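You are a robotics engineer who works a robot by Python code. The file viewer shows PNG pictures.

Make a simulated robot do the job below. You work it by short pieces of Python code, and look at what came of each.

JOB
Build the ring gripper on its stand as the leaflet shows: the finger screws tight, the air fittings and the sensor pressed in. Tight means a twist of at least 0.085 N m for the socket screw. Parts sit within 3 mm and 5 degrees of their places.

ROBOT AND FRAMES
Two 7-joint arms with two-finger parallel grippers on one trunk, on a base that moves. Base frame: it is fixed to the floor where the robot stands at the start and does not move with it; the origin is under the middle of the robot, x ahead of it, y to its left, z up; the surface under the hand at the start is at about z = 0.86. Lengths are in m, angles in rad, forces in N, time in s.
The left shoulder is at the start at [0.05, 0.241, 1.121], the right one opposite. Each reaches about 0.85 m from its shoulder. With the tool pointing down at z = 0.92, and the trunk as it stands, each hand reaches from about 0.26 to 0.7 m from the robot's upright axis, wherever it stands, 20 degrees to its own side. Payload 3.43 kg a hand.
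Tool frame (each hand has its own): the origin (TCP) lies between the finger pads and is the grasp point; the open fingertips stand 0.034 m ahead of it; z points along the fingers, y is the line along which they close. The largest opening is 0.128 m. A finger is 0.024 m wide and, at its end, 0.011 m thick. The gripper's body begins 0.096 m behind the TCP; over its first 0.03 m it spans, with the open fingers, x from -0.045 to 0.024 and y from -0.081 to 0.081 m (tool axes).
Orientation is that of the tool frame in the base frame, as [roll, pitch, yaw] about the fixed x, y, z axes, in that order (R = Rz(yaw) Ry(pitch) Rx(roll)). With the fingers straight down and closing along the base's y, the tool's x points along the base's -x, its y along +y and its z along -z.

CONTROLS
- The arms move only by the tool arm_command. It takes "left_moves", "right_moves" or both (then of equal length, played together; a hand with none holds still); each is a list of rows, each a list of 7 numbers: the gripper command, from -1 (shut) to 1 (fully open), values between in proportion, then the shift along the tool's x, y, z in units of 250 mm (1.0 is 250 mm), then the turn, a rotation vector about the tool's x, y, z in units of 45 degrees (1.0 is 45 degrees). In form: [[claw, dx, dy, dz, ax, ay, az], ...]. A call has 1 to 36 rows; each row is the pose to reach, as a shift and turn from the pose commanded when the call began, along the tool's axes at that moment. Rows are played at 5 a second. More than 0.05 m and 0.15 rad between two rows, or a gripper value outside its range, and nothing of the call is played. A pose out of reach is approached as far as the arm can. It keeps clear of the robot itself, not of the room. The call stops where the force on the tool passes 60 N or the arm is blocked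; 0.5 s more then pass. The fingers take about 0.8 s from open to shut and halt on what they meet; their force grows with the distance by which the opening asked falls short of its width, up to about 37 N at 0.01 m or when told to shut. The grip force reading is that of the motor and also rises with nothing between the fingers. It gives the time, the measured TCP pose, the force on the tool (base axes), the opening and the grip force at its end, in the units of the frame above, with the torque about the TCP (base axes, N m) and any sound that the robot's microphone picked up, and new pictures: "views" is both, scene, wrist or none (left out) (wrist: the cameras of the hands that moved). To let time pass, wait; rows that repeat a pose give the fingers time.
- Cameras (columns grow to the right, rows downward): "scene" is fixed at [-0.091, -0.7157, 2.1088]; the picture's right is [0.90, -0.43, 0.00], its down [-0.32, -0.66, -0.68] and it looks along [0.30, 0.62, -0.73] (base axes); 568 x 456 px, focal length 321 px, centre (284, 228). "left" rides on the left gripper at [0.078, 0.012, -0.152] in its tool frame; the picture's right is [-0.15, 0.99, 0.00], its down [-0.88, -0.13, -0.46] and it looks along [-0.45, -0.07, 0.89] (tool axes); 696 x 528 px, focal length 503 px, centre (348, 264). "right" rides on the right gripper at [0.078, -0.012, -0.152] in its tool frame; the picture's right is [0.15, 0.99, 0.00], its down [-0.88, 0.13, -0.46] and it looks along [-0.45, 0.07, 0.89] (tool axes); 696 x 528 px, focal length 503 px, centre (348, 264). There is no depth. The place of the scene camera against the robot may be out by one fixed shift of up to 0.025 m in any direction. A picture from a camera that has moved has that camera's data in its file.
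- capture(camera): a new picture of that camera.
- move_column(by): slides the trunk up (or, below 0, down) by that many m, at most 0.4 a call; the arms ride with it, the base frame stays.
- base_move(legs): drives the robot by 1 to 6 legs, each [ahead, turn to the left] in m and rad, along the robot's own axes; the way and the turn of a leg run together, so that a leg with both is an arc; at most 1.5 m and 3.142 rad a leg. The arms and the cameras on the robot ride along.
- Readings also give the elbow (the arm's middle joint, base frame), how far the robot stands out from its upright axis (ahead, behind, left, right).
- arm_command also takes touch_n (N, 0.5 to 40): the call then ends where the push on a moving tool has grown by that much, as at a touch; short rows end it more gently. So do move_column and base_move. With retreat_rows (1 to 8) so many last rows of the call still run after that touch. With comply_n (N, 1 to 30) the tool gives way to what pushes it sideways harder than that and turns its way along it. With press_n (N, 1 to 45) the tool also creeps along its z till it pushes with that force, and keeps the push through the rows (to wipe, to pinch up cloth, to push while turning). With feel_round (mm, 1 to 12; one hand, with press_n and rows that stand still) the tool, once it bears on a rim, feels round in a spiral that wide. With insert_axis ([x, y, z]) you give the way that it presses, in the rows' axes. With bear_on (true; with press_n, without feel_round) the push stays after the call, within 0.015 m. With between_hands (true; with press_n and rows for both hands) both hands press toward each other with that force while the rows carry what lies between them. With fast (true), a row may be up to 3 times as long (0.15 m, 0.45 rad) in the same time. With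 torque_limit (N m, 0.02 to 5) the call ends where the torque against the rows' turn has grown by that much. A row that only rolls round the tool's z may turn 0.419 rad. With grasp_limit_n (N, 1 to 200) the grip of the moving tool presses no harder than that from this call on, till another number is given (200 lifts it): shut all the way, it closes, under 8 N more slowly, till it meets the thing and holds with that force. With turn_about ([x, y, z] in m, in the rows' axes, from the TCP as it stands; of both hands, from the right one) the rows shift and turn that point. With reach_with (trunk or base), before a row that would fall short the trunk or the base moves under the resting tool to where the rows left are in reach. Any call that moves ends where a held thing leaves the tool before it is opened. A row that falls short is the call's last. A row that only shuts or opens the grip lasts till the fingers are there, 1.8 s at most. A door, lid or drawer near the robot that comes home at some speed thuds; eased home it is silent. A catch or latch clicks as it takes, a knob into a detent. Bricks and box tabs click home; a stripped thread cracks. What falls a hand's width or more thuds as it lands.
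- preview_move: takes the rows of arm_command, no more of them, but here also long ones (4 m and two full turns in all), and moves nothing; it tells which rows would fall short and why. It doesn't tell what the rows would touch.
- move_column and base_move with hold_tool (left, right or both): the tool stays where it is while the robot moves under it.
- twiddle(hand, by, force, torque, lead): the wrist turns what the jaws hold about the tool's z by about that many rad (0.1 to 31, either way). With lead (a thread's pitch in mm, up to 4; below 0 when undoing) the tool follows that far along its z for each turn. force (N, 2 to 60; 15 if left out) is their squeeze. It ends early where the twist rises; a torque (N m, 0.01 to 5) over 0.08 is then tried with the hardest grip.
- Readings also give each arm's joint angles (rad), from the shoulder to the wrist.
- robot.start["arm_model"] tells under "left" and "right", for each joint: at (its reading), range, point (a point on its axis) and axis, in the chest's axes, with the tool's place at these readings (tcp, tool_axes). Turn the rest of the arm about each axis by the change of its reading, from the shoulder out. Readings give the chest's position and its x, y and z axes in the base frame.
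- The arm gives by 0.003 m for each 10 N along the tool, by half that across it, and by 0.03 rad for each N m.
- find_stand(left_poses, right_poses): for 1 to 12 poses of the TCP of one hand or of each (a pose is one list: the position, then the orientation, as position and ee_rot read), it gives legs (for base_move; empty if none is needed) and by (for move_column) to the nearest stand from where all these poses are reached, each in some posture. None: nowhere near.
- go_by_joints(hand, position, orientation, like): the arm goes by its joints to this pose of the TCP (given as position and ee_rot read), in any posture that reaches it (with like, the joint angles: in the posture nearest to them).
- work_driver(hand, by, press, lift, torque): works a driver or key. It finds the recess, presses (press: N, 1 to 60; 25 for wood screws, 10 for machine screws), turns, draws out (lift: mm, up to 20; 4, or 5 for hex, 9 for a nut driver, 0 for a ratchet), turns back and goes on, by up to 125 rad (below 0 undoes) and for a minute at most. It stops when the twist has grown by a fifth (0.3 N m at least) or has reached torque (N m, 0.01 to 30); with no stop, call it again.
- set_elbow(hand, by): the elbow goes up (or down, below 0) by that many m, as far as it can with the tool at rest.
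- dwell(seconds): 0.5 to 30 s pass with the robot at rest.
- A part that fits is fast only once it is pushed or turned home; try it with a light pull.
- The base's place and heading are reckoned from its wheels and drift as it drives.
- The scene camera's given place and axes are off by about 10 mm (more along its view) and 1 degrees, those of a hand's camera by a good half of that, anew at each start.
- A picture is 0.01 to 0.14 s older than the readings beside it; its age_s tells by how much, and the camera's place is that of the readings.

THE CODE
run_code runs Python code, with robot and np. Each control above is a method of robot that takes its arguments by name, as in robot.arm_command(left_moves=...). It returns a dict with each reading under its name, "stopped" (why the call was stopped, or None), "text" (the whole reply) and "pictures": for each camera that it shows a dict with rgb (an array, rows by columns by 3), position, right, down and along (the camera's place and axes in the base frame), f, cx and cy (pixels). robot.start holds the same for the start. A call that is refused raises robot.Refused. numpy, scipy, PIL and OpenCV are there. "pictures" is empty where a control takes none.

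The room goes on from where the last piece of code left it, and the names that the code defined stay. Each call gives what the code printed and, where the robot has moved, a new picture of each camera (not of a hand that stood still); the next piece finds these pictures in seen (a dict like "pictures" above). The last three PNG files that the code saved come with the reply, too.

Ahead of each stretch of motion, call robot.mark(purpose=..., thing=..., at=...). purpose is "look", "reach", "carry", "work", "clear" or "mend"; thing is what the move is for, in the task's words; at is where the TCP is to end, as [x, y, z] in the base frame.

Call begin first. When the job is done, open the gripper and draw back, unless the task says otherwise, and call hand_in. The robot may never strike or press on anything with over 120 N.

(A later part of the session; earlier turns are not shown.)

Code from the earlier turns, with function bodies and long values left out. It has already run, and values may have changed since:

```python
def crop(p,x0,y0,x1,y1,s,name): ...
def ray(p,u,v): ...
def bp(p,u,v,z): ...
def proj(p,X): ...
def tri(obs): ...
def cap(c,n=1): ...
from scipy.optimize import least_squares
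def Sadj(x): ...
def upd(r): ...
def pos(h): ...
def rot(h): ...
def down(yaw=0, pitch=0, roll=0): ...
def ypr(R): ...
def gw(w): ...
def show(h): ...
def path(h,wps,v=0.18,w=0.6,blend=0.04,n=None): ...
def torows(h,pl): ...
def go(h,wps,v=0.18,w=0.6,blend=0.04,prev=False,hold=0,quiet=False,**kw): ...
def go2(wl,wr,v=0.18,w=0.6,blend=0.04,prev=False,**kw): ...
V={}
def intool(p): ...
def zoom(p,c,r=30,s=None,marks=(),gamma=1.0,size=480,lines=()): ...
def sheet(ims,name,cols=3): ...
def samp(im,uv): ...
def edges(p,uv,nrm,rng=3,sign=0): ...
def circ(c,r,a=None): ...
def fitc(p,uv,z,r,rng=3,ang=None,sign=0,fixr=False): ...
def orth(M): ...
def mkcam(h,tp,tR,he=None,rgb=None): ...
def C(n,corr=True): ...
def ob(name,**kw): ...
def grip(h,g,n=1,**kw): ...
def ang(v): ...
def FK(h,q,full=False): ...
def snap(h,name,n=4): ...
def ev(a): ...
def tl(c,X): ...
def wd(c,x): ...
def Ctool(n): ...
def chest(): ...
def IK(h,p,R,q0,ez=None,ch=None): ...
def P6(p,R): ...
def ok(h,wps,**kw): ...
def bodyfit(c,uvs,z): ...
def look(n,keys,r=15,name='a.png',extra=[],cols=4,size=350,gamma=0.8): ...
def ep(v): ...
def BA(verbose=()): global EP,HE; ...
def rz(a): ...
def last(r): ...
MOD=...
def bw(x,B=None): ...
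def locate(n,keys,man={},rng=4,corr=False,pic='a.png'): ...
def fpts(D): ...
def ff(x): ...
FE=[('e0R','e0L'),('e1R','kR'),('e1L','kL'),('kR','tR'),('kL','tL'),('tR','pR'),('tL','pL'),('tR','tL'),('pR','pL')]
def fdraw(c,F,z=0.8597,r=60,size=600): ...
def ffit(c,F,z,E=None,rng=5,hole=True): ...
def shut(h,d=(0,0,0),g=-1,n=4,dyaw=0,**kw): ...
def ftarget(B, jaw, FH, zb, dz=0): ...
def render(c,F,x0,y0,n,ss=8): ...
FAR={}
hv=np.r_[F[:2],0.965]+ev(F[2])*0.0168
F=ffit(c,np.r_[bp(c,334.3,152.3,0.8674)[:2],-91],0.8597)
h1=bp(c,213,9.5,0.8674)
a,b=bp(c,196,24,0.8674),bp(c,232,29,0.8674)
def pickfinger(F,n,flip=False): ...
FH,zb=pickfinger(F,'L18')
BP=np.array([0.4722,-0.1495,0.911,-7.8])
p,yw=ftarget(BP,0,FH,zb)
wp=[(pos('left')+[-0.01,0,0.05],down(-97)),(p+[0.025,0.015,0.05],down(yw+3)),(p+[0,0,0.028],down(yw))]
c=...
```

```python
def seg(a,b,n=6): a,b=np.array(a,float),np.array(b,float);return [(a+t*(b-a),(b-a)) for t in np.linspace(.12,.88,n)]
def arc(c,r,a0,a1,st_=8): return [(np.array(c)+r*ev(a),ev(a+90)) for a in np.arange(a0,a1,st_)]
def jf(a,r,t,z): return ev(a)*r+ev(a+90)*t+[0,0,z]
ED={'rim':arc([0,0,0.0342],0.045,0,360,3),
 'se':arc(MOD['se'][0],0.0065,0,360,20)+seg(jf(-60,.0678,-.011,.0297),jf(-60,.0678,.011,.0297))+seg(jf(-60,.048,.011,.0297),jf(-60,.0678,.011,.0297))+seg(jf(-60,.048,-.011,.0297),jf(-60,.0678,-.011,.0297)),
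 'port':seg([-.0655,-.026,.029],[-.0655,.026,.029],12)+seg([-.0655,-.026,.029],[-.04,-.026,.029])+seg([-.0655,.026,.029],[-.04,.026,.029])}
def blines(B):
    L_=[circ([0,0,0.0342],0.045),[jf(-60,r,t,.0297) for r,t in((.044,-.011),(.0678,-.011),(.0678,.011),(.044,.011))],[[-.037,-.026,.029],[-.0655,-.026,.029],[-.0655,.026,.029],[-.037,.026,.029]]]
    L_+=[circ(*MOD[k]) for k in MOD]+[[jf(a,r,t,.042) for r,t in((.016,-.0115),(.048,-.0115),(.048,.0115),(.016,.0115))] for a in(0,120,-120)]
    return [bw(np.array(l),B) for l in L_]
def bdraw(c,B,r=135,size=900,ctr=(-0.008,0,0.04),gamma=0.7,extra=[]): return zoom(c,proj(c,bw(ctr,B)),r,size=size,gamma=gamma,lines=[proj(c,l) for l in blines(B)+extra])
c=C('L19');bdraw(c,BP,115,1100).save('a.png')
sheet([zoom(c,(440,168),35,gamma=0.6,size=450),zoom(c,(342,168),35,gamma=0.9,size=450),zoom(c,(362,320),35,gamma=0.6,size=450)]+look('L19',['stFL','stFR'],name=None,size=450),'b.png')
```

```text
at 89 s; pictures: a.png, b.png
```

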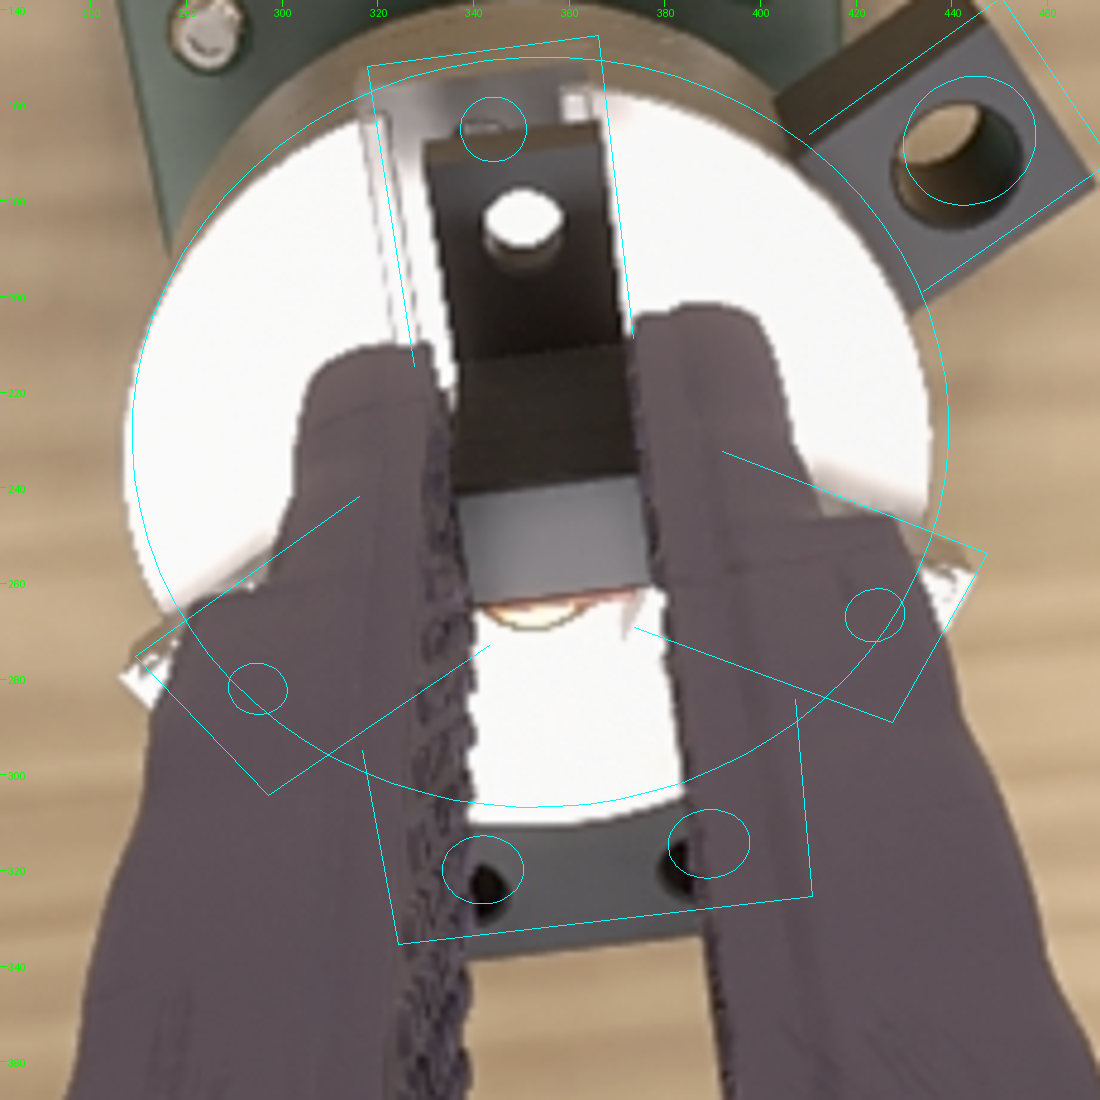

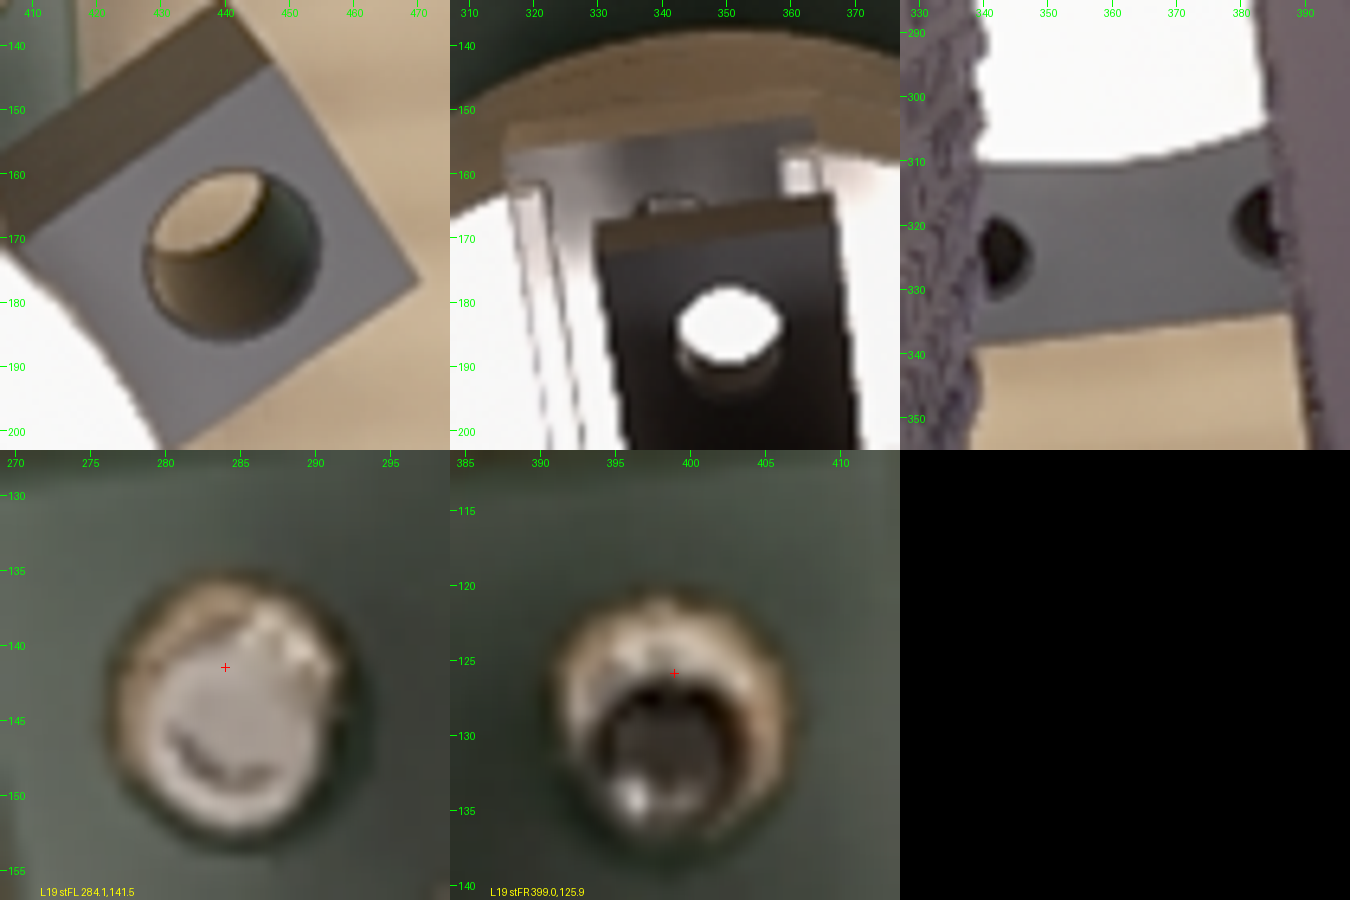

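```python
ED['ph']=arc(MOD['aR'][0],0.0048,0,360,25)+arc(MOD['aL'][0],0.0048,0,360,25)
ED['jaw']=sum([seg(jf(a,.048,-.0115,.042),jf(a,.048,.0115,.042)) for a in(0,120,-120)],[])
ED['jh']=sum([arc(MOD[k][0],0.0034,0,360,30) for k in('hF','hL','hR')],[])
PLACED=[120]
def inside(c,B,X,w,held):
    b=rz(-B[3]).apply(X-B[:3]);r=np.hypot(b[:,0],b[:,1]);z=b[:,2]
    m=((r<0.0455)&(z<0.0335)&(z>0))|((r<0.013)&(z<0.048))|((r<0.008)&(z<0.061))
    for a in(0,120,-120):
        j=rz(-a).apply(b);m|=(j[:,0]>.015)&(j[:,0]<.049)&(abs(j[:,1])<.0125)&(z>.034)&(z<.0425)
        if a in PLACED: m|=(j[:,0]>.016)&(abs(j[:,1])<.009)&(z>.04)&(((j[:,0]<.0475)&(z<.051))|((j[:,0]<.0295)&(z<.078)))
    t=c['tR'].inv().apply(X-c['tp']);ay=abs(t[:,1])-w/2
    m|=(abs(t[:,0])<0.0145)&(ay>-0.002)&(t[:,2]<0.036)&(ay<np.where(t[:,2]>0.004,0.0135,0.022))
    if held is not None: m|=np.all((t>held[0])&(t<held[1]),1)
    return m
def locate2(n,B0=None,held=None,rng=7,corr=False,pic='a.png',use=None,zs=0.0015):
    c=C(n,corr);B=(BP if B0 is None else B0).copy();E=sum([ED[k] for k in (use or ED)],[]);P_=np.array([e[0] for e in E]);T_=np.array([e[1]/np.linalg.norm(e[1]) for e in E])
    for rg in(rng,rng*0.6,2.5,1.5):
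        X=bw(P_,B);uv=proj(c,X);t=proj(c,bw(P_+1e-4*T_,B))-uv;t/=np.linalg.norm(t,axis=1)[:,None];nn=np.c_[-t[:,1],t[:,0]]
        d=c['position']-X;d/=np.linalg.norm(d,axis=1)[:,None];ss=np.arange(0.0015,0.16,0.002)
        vis=~inside(c,B,(X[:,None]+d[:,None]*ss[None,:,None]).reshape(-1,3),V[n]['w'],held).reshape(len(X),-1).any(1)
        vis&=(uv[:,0]>3)&(uv[:,0]<693)&(uv[:,1]>3)&(uv[:,1]<(362+0.103*uv[:,0] if V[n]['h']=='right' else 462-0.105*uv[:,0]))
        e,g=edges(c,uv[vis],nn[vis],rg);wt=np.minimum(g/25,1)
        s=least_squares(lambda B:np.r_[wt*((proj(c,bw(P_[vis],B))-e)*nn[vis]).sum(1),0.5*(B[2]-BP[2])/zs],B,x_scale=[1e-3,1e-3,1e-3,1],loss='cauchy',f_scale=max(0.5,rg/4));B=s.x
    print(n,'body',B,'n',vis.sum(),'med',np.median(abs(s.fun)).round(2))
    if pic: zoom(c,proj(c,bw([-0.008,0,0.04],B)),135,size=900,gamma=0.7,marks=proj(c,bw(P_[vis],B))).save(pic)
    return B,c
HF=([-0.008,-0.01,0.01],[0.026,0.01,0.055])
B,c=locate2('L19',held=HF);print(ftarget(B,0,FH,zb),pos('left'))
for n in('L14','L15','R20','R21','L9'): locate2(n,held=HF,pic=None)
```

```text
L19 body [ 0.4696 -0.1474  0.9102 -7.9872] n 103 med 0.29
(array([ 0.4933, -0.1509,  1.0053]), np.float64(171.98991982833667)) [ 0.4975 -0.1554  1.0359]
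L14 body [ 0.4722 -0.1497  0.911  -7.8645] n 146 med 0.49
L15 body [ 0.4721 -0.1506  0.9096 -7.7818] n 132 med 0.43
R20 body [ 0.4739 -0.1476  0.9098 -8.3564] n 166 med 0.51
R21 body [ 0.4727 -0.1491  0.9113 -8.2755] n 166 med 0.47
L9 body [ 0.4727 -0.1481  0.9111 -7.6503] n 213 med 0.4
at 89 s; pictures: a.png
```

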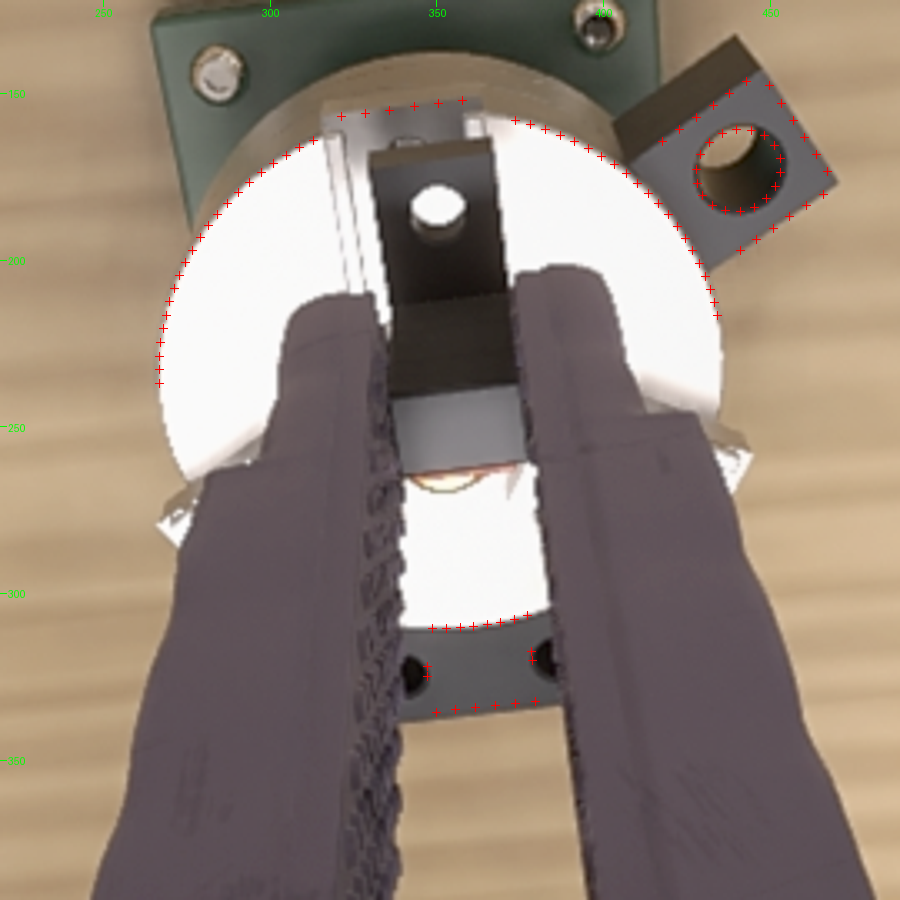

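```python
p,yw=ftarget(B,0,FH,zb)
r=go('left',[(p+[0,0,0.018],down(yw)),(p-[0,0,0.005],None)],v=0.02,blend=0.004,touch_n=8)
snap('left','L20');B,c=locate2('L20',B,held=HF);print(ftarget(B,0,FH,zb))
```

```text
left t 92.0 p [ 0.4948 -0.1498  1.0142] ypr [172.09   0.06  -0.15] F [0.3, -0.1, 0.0] T [0.0, 0.02, -0.05] w 0.0152 gf 37.3 q [1.902, 0.74, -1.501, 1.861, 1.895, -1.778, -1.372] stop stopped in row 10 (left hand): the force on the tool changed by as much as was asked; the commanded pose now lies on the row's line, as far along as the tool got
L20 body [ 0.4706 -0.1479  0.9124 -7.6104] n 107 med 0.6
(array([ 0.4944, -0.1512,  1.0075]), np.float64(172.36674731550931))
at 92 s; pictures: scene, left, a.png
```

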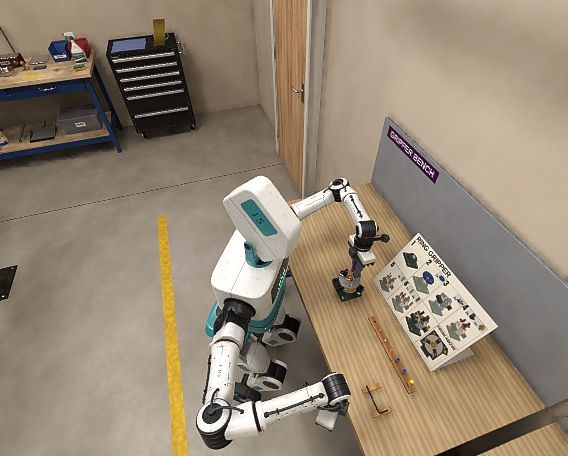

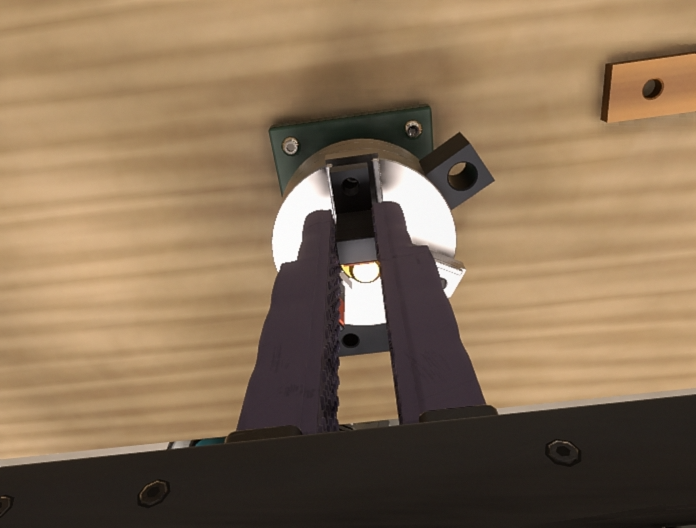

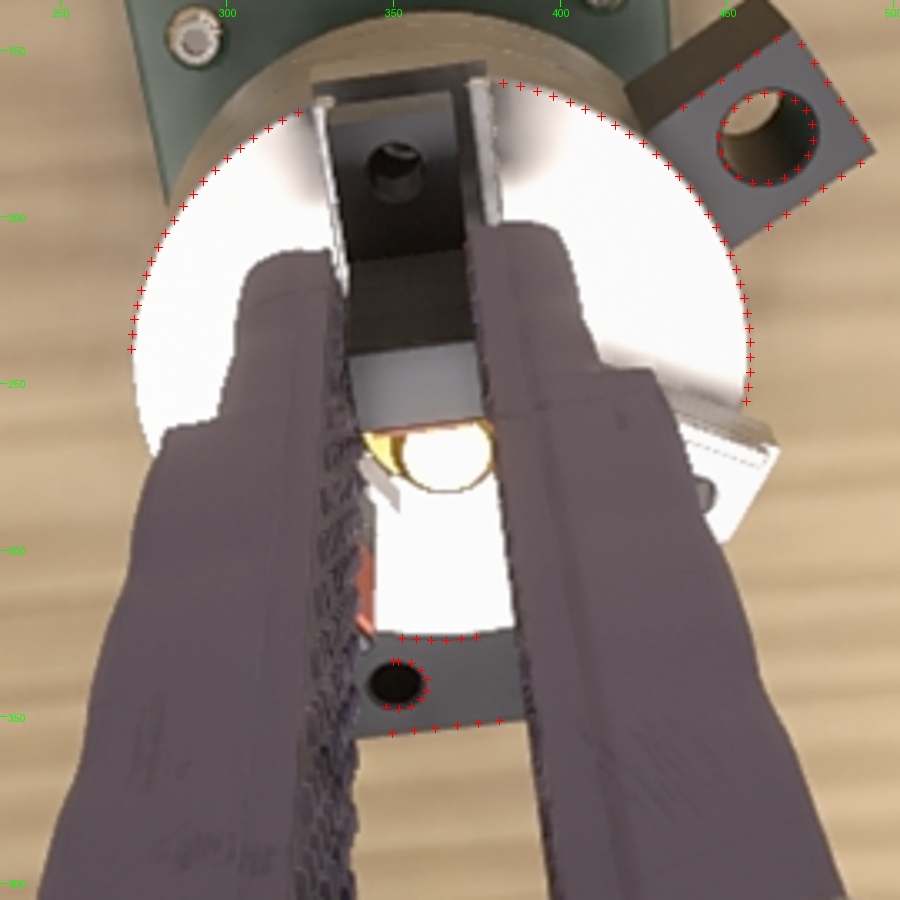

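```python
p,yw=ftarget(B,0,FH,zb);p[1]-=0.0002;z0=pos('left')[2]
r=go('left',[(np.r_[p[:2],z0+0.0012],down(yw)),(p-[0,0,0.006],None)],v=0.008,blend=0.0005,touch_n=8)
snap('left','L21');B,c=locate2('L21',B,held=HF);print(ftarget(B,0,FH,zb))
```

```text
left t 94.4 p [ 0.4949 -0.1519  1.0088] ypr [172.09  -0.4    0.02] F [0.8, -0.6, 1.0] T [-0.01, -0.04, -0.03] w 0.0152 gf 37.0 q [1.892, 0.737, -1.501, 1.869, 1.88, -1.77, -1.367] stop stopped in row 9 (left hand): the force on the tool changed by as much as was asked; the commanded pose now lies on the row's line, as far along as the tool got
L21 body [ 0.4705 -0.1482  0.9117 -7.6634] n 101 med 0.5
(array([ 0.4943, -0.1515,  1.0068]), np.float64(172.31368157457723))
at 94 s; pictures: scene, left, a.png
```

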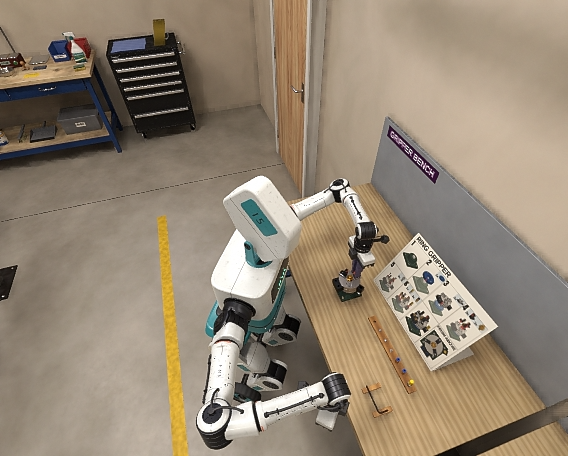

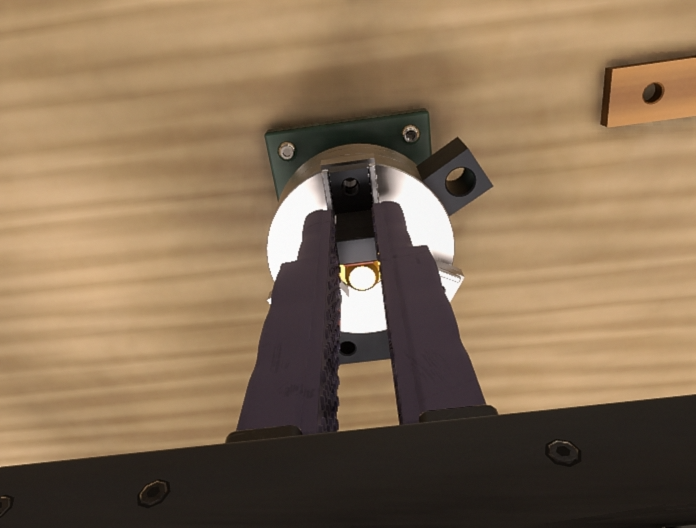

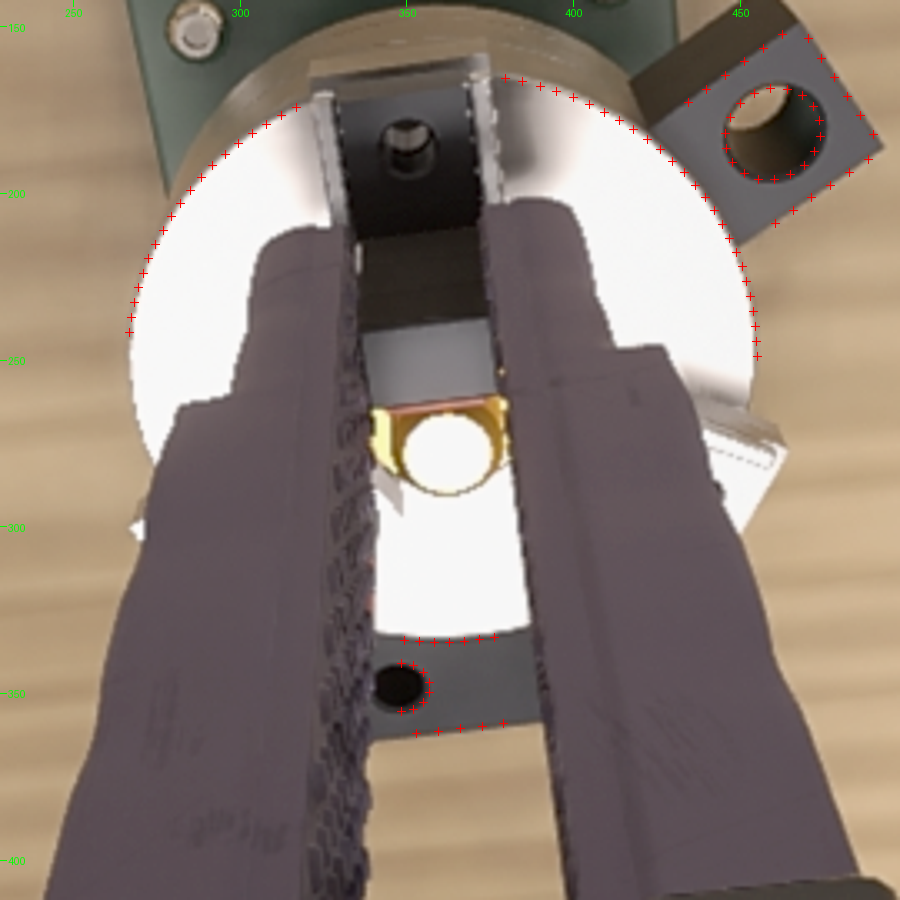

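```python
PLACED=[120,0]
F=FAR['f1'];hv=np.r_[F[:2],0.955]+ev(F[2])*0.0168
wp=[(pos('left')+[0,0,0.04],None),([0.56,-0.08,1.045],down(-172)),(hv,down(F[2]-180),gw(0.036))]
if ok('left',wp+[(hv-[0,0,0.045],None)]):
    robot.mark(purpose='clear',thing='second finger',at=list(pos('left')+[0,0,0.04]))
    grip('left',gw(0.027));snap('left','L22')
    robot.mark(purpose='reach',thing='third finger',at=list(hv-[0,0,0.042]))
    go('left',wp,v=0.18,w=0.7,blend=0.02);snap('left','L23')
    sheet([fdraw(C('L23'),F),zoom(V['L22'],(352,215),70,size=600,gamma=0.6)],'a.png')
```

```text
17 every row is in reach
left t 94.9 p [ 0.4937 -0.1515  1.0088] ypr [172.15   0.11  -0.03] F [-0.1, 0.3, 0.3] T [-0.01, -0.06, 0.0] w 0.0272 gf 0.0 q [1.888, 0.737, -1.501, 1.866, 1.885, -1.772, -1.368] stop None
left t 98.4 p [0.7738 0.146  0.9557] ypr [-110.16    0.17    0.03] F [-0.3, 0.6, -0.7] T [0.0, 0.0, 0.05] w 0.034 gf 0.1 q [1.925, 1.37, -1.717, 1.299, 1.587, -1.782, -1.255] stop None
at 98 s; pictures: scene, left, a.png
```

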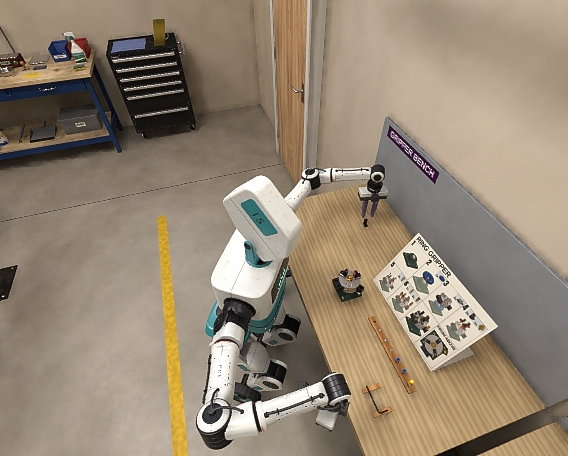

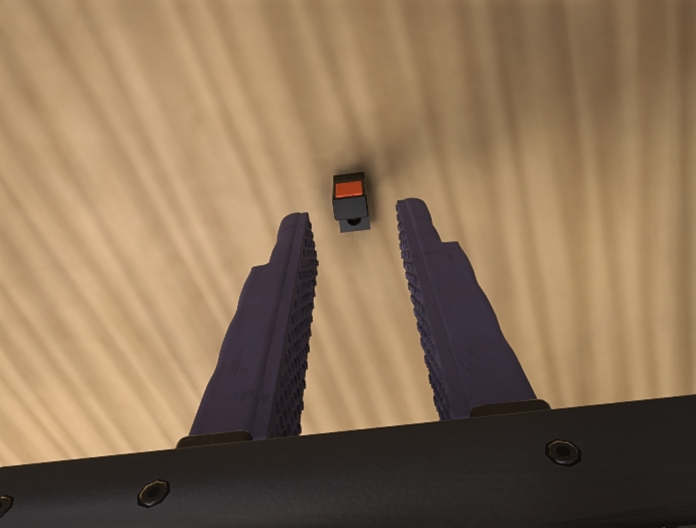

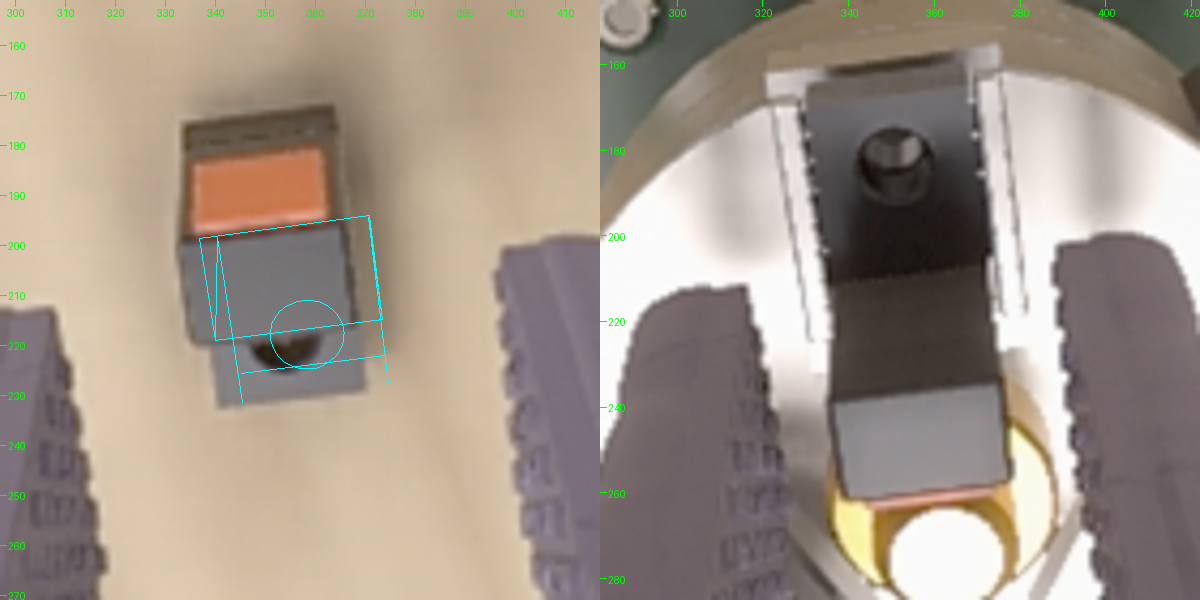

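```python
FEf=[('p0R','p0L'),('p0R','pR'),('p0L','pL'),('tR','pR'),('tL','pL'),('e1R','e1L')]
FE=FE+[('p0R','p0L'),('p0R','pR'),('p0L','pL'),('e1R','e1L')]
c=C('L23');F=ffit(c,F+[-0.002,0.0005,0],0.8597,E=FEf);print(F)
FH,zb=pickfinger(F,'L24',True)
```

```text
[ 0.7658  0.1317 67.3098]
left t 99.7 p [0.7732 0.1462 0.913 ] ypr [-112.62    0.06    0.03] F [-0.9, 0.2, 0.0] T [0.02, -0.02, -0.01] w 0.034 gf 0.0 q [1.834, 1.403, -1.738, 1.347, 1.593, -1.672, -1.285] stop None
[ 0.7681  0.1315 68.7276] [0.001  0.0009 0.    ]
[53.7677 51.78   51.9968]
left t 101.2 p [0.7748 0.1473 0.9123] ypr [-112.73    0.06    0.03] F [0.2, 1.4, -0.8] T [0.01, -0.01, 0.03] w 0.015 gf 36.6 q [1.834, 1.401, -1.738, 1.337, 1.592, -1.67, -1.293] stop None
[  0.0171   0.0008 182.4876] -0.053066666666666595
at 101 s; pictures: scene, left, a.png
```

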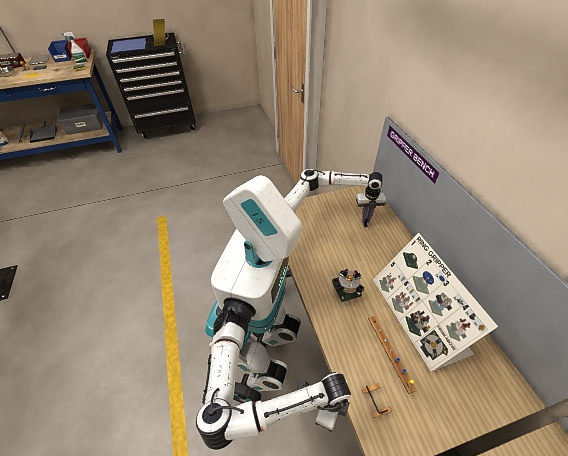

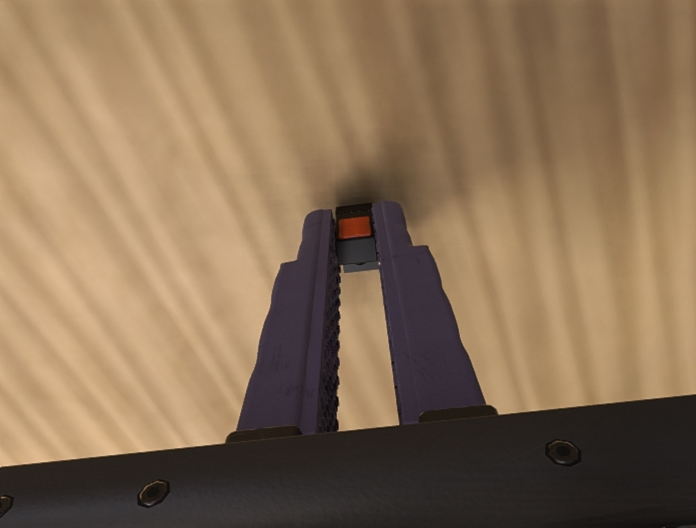

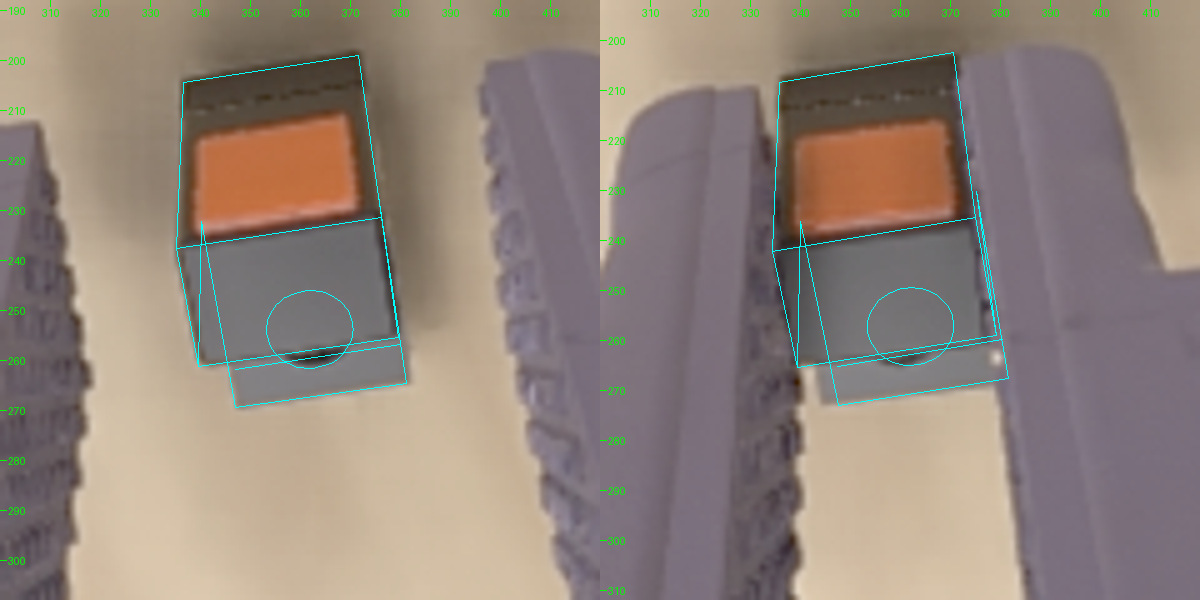

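```python
FH=np.array([0.0171,-0.0002,180.0]);BP=np.array([0.4713,-0.1492,0.911,-7.8])
p,yw=ftarget(BP,-120,FH,zb)
wp=[(pos('left')+[-0.012,-0.012,0.05],None),(p+[0.07,0.07,0.062],down(yw)),(p+[0,0,0.06],None),(p+[0,0,0.014],None)]
if ok('left',wp+[(p-[0,0,0.005],None)]):
    robot.mark(purpose='carry',thing='third finger',at=list(p))
    go('left',wp,v=0.15,blend=0.02);snap('left','L25')
    HF2=([-0.026,-0.01,0.01],[0.008,0.01,0.055])
    B,c=locate2('L25',held=HF2);print(ftarget(B,-120,FH,zb))
```

```text
18 every row is in reach
left t 105.8 p [ 0.4578 -0.1677  1.0182] ypr [-127.8    -0.11    0.09] F [0.1, -0.2, -0.9] T [-0.01, -0.01, -0.01] w 0.015 gf 37.4 q [2.011, 0.648, -1.602, 1.883, 1.976, -1.688, -0.236] stop None
L25 body [ 0.471  -0.1499  0.9106 -7.9185] n 151 med 0.45
(array([ 0.457 , -0.1681,  1.0056]), np.float64(-127.91846078308669))
at 106 s; pictures: scene, left, a.png
```

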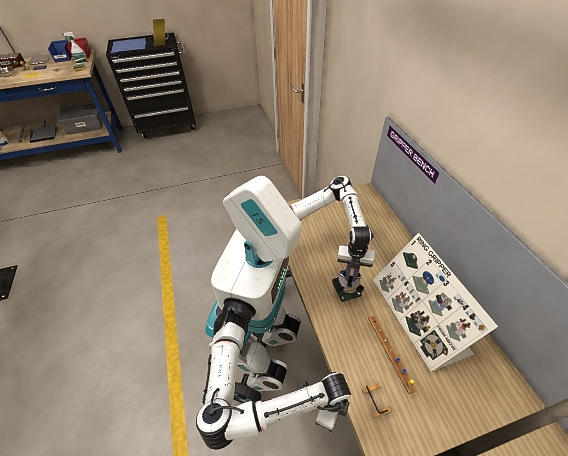

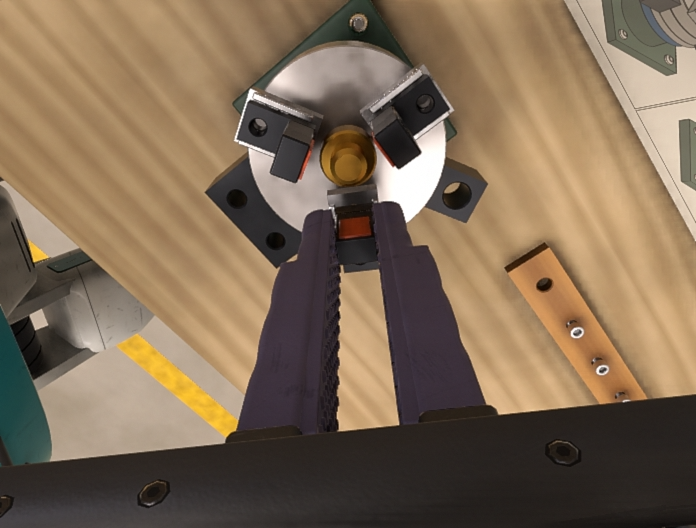

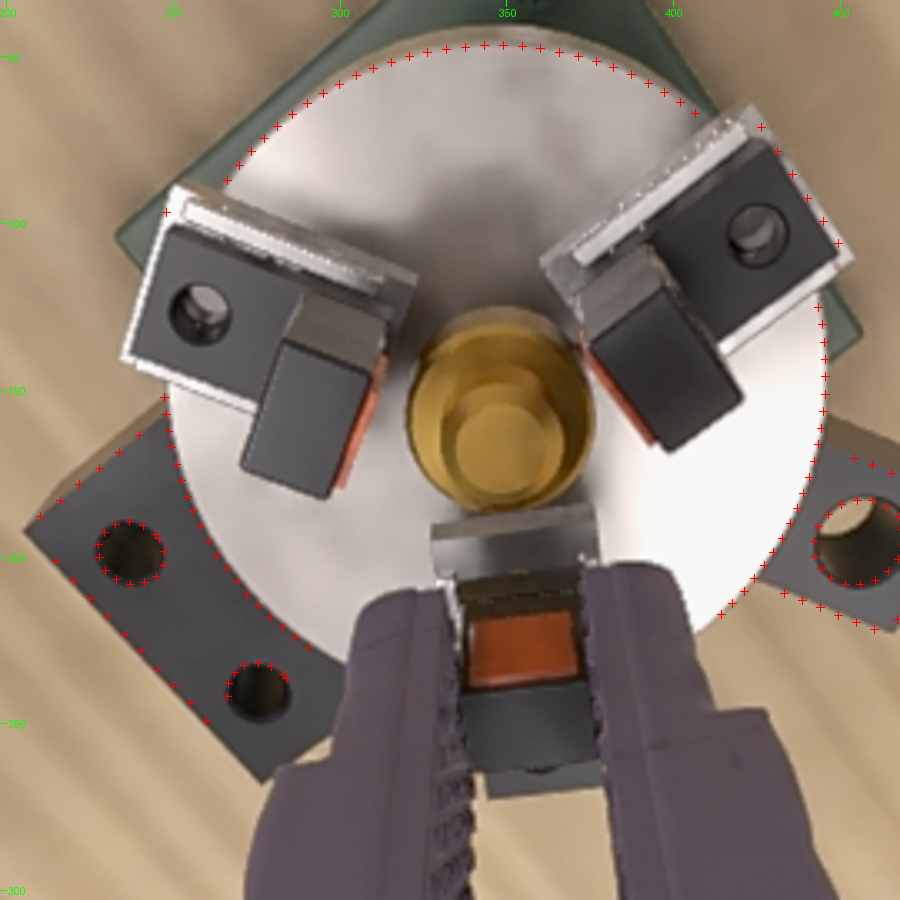

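```python
p,yw=ftarget(B,-120,FH,zb)
r=go('left',[(p+[0,0,0.009],down(yw)),(p-[0,0,0.005],None)],v=0.014,blend=0.002,touch_n=8)
snap('left','L26');B,c=locate2('L26',B,held=HF2);print(ftarget(B,-120,FH,zb))
```

```text
left t 107.7 p [ 0.4568 -0.167   1.0096] ypr [-127.92   -0.52    0.09] F [1.0, 1.3, 1.1] T [0.08, -0.02, -0.01] w 0.015 gf 37.4 q [1.993, 0.648, -1.607, 1.895, 1.957, -1.676, -0.229] stop stopped in row 7 (left hand): the force on the tool changed by as much as was asked; the commanded pose now lies on the row's line, as far along as the tool got
L26 body [ 0.4706 -0.1495  0.9101 -8.1939] n 145 med 0.35
(array([ 0.4566, -0.1676,  1.0052]), np.float64(-128.19390844051836))
at 108 s; pictures: scene, left, a.png
```

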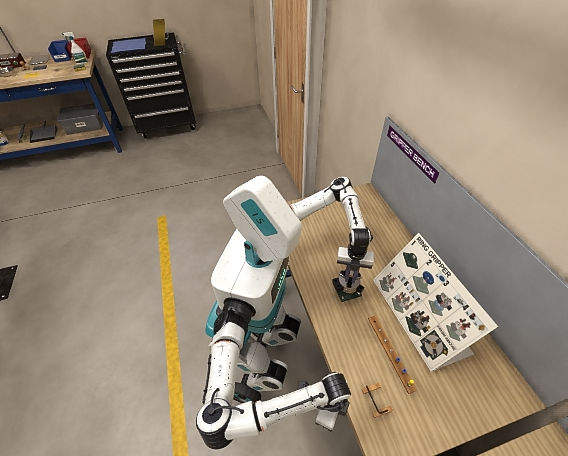

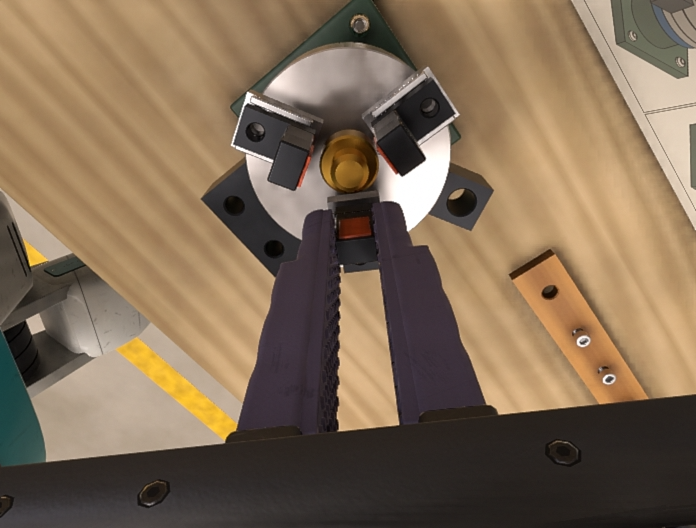

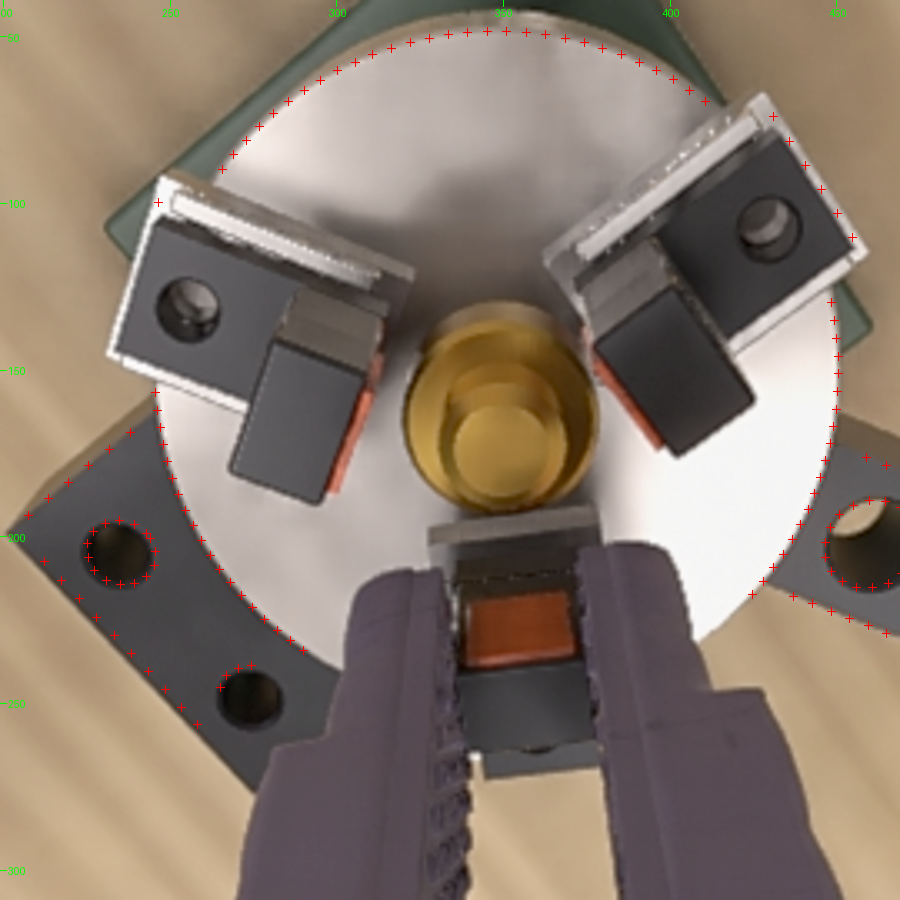

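```python
p=pos('left')+ev(52)*0.0008
r=go('left',[(p,None),(p-[0,0,0.009],None)],v=0.008,blend=0.0005,touch_n=12)
snap('left','L27');B,c=locate2('L27',B,held=HF2);print(ftarget(B,-120,FH,zb))
```

```text
left t 109.7 p [ 0.457  -0.1668  1.0095] ypr [-127.75   -0.06   -0.15] F [0.8, 1.0, 0.9] T [0.01, -0.01, 0.03] w 0.015 gf 37.2 q [1.988, 0.653, -1.602, 1.895, 1.958, -1.676, -0.23] stop stopped in row 7 (left hand): the force on the tool changed by as much as was asked; the commanded pose now lies on the row's line, as far along as the tool got
L27 body [ 0.4703 -0.1495  0.9101 -8.022 ] n 146 med 0.36
(array([ 0.4563, -0.1677,  1.0052]), np.float64(-128.02203422222286))
at 110 s; pictures: scene, a.png
```

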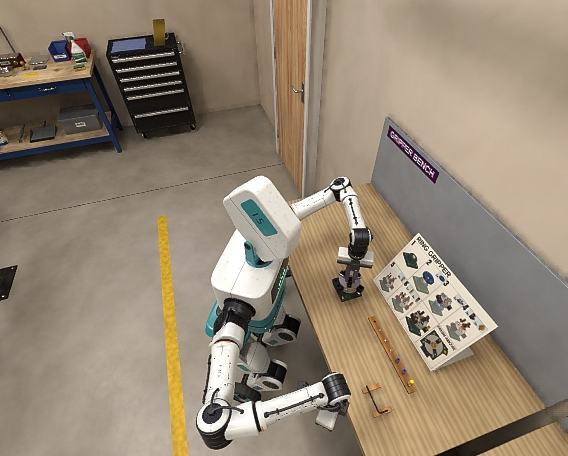

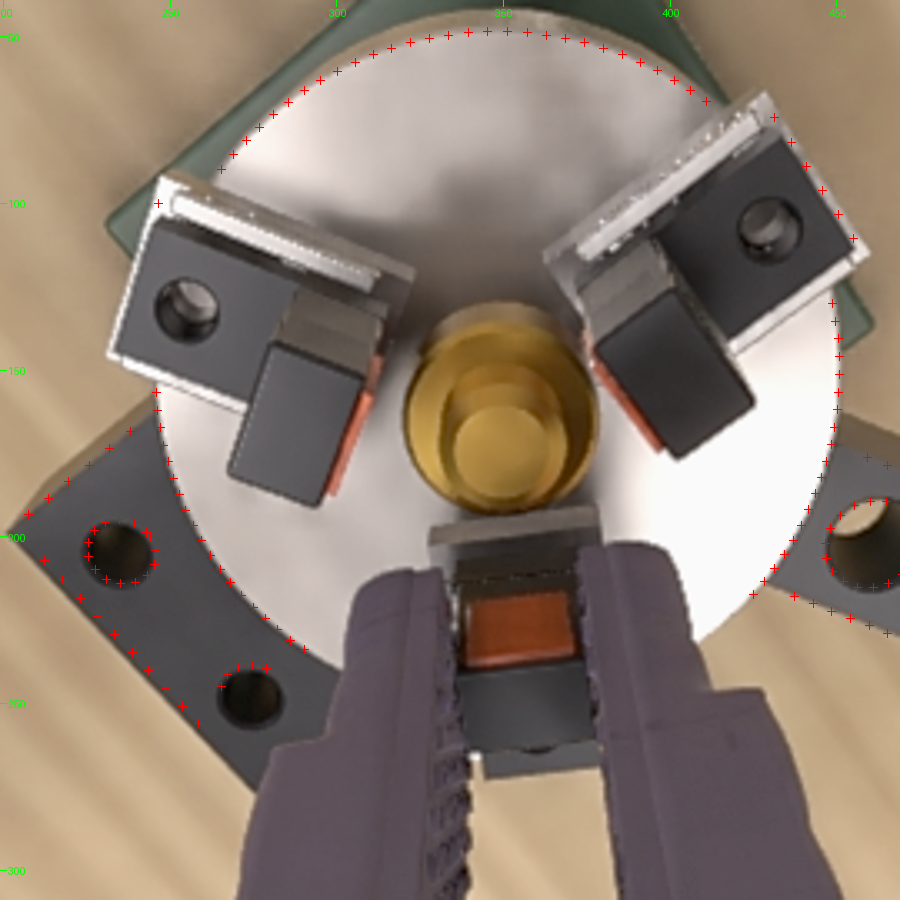

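```python
for n in('L25','L26','L27'):
    B,c=locate2(n,B,held=HF2,pic=None)
    for a in(0,120):
        q=fitc(c,proj(c,bw(jf(a,.04,0,.0497),B)),B[2]+.0497,0.0036,3);print(a,rz(-B[3]-a).apply(q['c']-B[:3]),q['r'])
    for z_ in(-0.053,-0.055):
        k=Ctool(n);F_=ffit(k,FH,z_,E=[('p0R','p0L'),('tR','tL'),('e1R','e1L')],rng=2);x=wd(c,[-F_[0],-0.0002,-z_]);print(z_,F_,rz(-B[3]+120).apply(x-B[:3]))
rails=[bw(np.array([jf(-120,r,t,.042) for r,t in((.016,-.0115),(.016,.0115))]),B)]
sheet([zoom(c,(357,235),50,size=750,gamma=0.55,lines=[proj(c,l) for l in rails]),fdraw(Ctool('L27'),FH,zb,50,750)],'a.png')
```

```text
L25 body [ 0.4709 -0.1499  0.9106 -7.9151] n 151 med 0.45
0 [ 0.0402 -0.0003  0.0497] 0.0037045070155794
120 [ 0.0398 -0.      0.0497] 0.003761337916096513
-0.053 [  -1.6822 -191.3815   85.3055] [-1.6602 -0.0028  0.058 ]
-0.055 [   8.3954  -34.4266 -716.893 ] [8.4173 0.0168 0.0358]
L26 body [ 0.4706 -0.1495  0.9101 -8.1897] n 145 med 0.36
0 [ 0.0397 -0.      0.0497] 0.0035953218970303314
120 [0.0401 0.0004 0.0497] 0.0037994220605083364
-0.053 [  0.0368   4.1678 181.4601] [0.0586 0.     0.0462]
-0.055 [  0.5404   6.6771 178.2244] [0.5621 0.0024 0.0396]
L27 body [ 0.4703 -0.1495  0.9101 -8.0203] n 146 med 0.36
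0 [ 0.0403 -0.0002  0.0497] 0.0038260103891265855
120 [0.0403 0.0004 0.0497] 0.003773152685988183
-0.053 [  0.0177   1.3469 179.7041] [ 0.0394 -0.0001  0.0464]
code52:12: RuntimeWarning: divide by zero encountered in divide
  uv,nn=pts(F);e,g=edges(c,uv,nn,rg);wt=np.minimum(g/np.median(g),1)
code52:12: RuntimeWarning: invalid value encountered in divide
  uv,nn=pts(F);e,g=edges(c,uv,nn,rg);wt=np.minimum(g/np.median(g),1)
Traceback (most recent call last):
  File "code69", line 7, in <module>
    k=Ctool(n);F_=ffit(k,FH,z_,E=[('p0R','p0L'),('tR','tL'),('e1R','e1L')],rng=2);x=wd(c,[-F_[0],-0.0002,-z_]);print(z_,F_,rz(-B[3]+120).apply(x-B[:3]))
                  ~~~~^^^^^^^^^^^^^^^^^^^^^^^^^^^^^^^^^^^^^^^^^^^^^^^^^^^^^^^^^^^
  File "code52", line 13, in ffit
    s=least_squares(lambda F:wt*((pts(F)[0]-e)*nn).sum(1),F,x_scale=[1e-3,1e-3,1],loss='cauchy',f_scale=0.7);F=s.x
ValueError: Residuals are not finite in the initial point.
at 110 s; pictures: none, as the robot has not moved
```

```python
B,c=locate2('L27',BP,held=HF2,pic=None)
rails=[bw(np.array([jf(-120,r,t,.042) for r,t in((.048,-.0115),(.016,-.0115),(.016,.0115),(.048,.0115))]),B)]
B5,c5=locate2('L25',BP,held=HF2,pic=None)
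sheet([zoom(c,(357,235),50,size=700,gamma=0.55,lines=[proj(c,l) for l in rails]),fdraw(Ctool('L27'),FH,zb,50,700),zoom(V['L6'],(366,332),50,size=700),zoom(V['L25'],(357,235),50,size=700,gamma=0.55)],'a.png',2)
```

```text
L27 body [ 0.4703 -0.1495  0.9101 -8.0385] n 146 med 0.37
L25 body [ 0.471  -0.1499  0.9106 -7.9185] n 151 med 0.45
at 110 s; pictures: a.png
```

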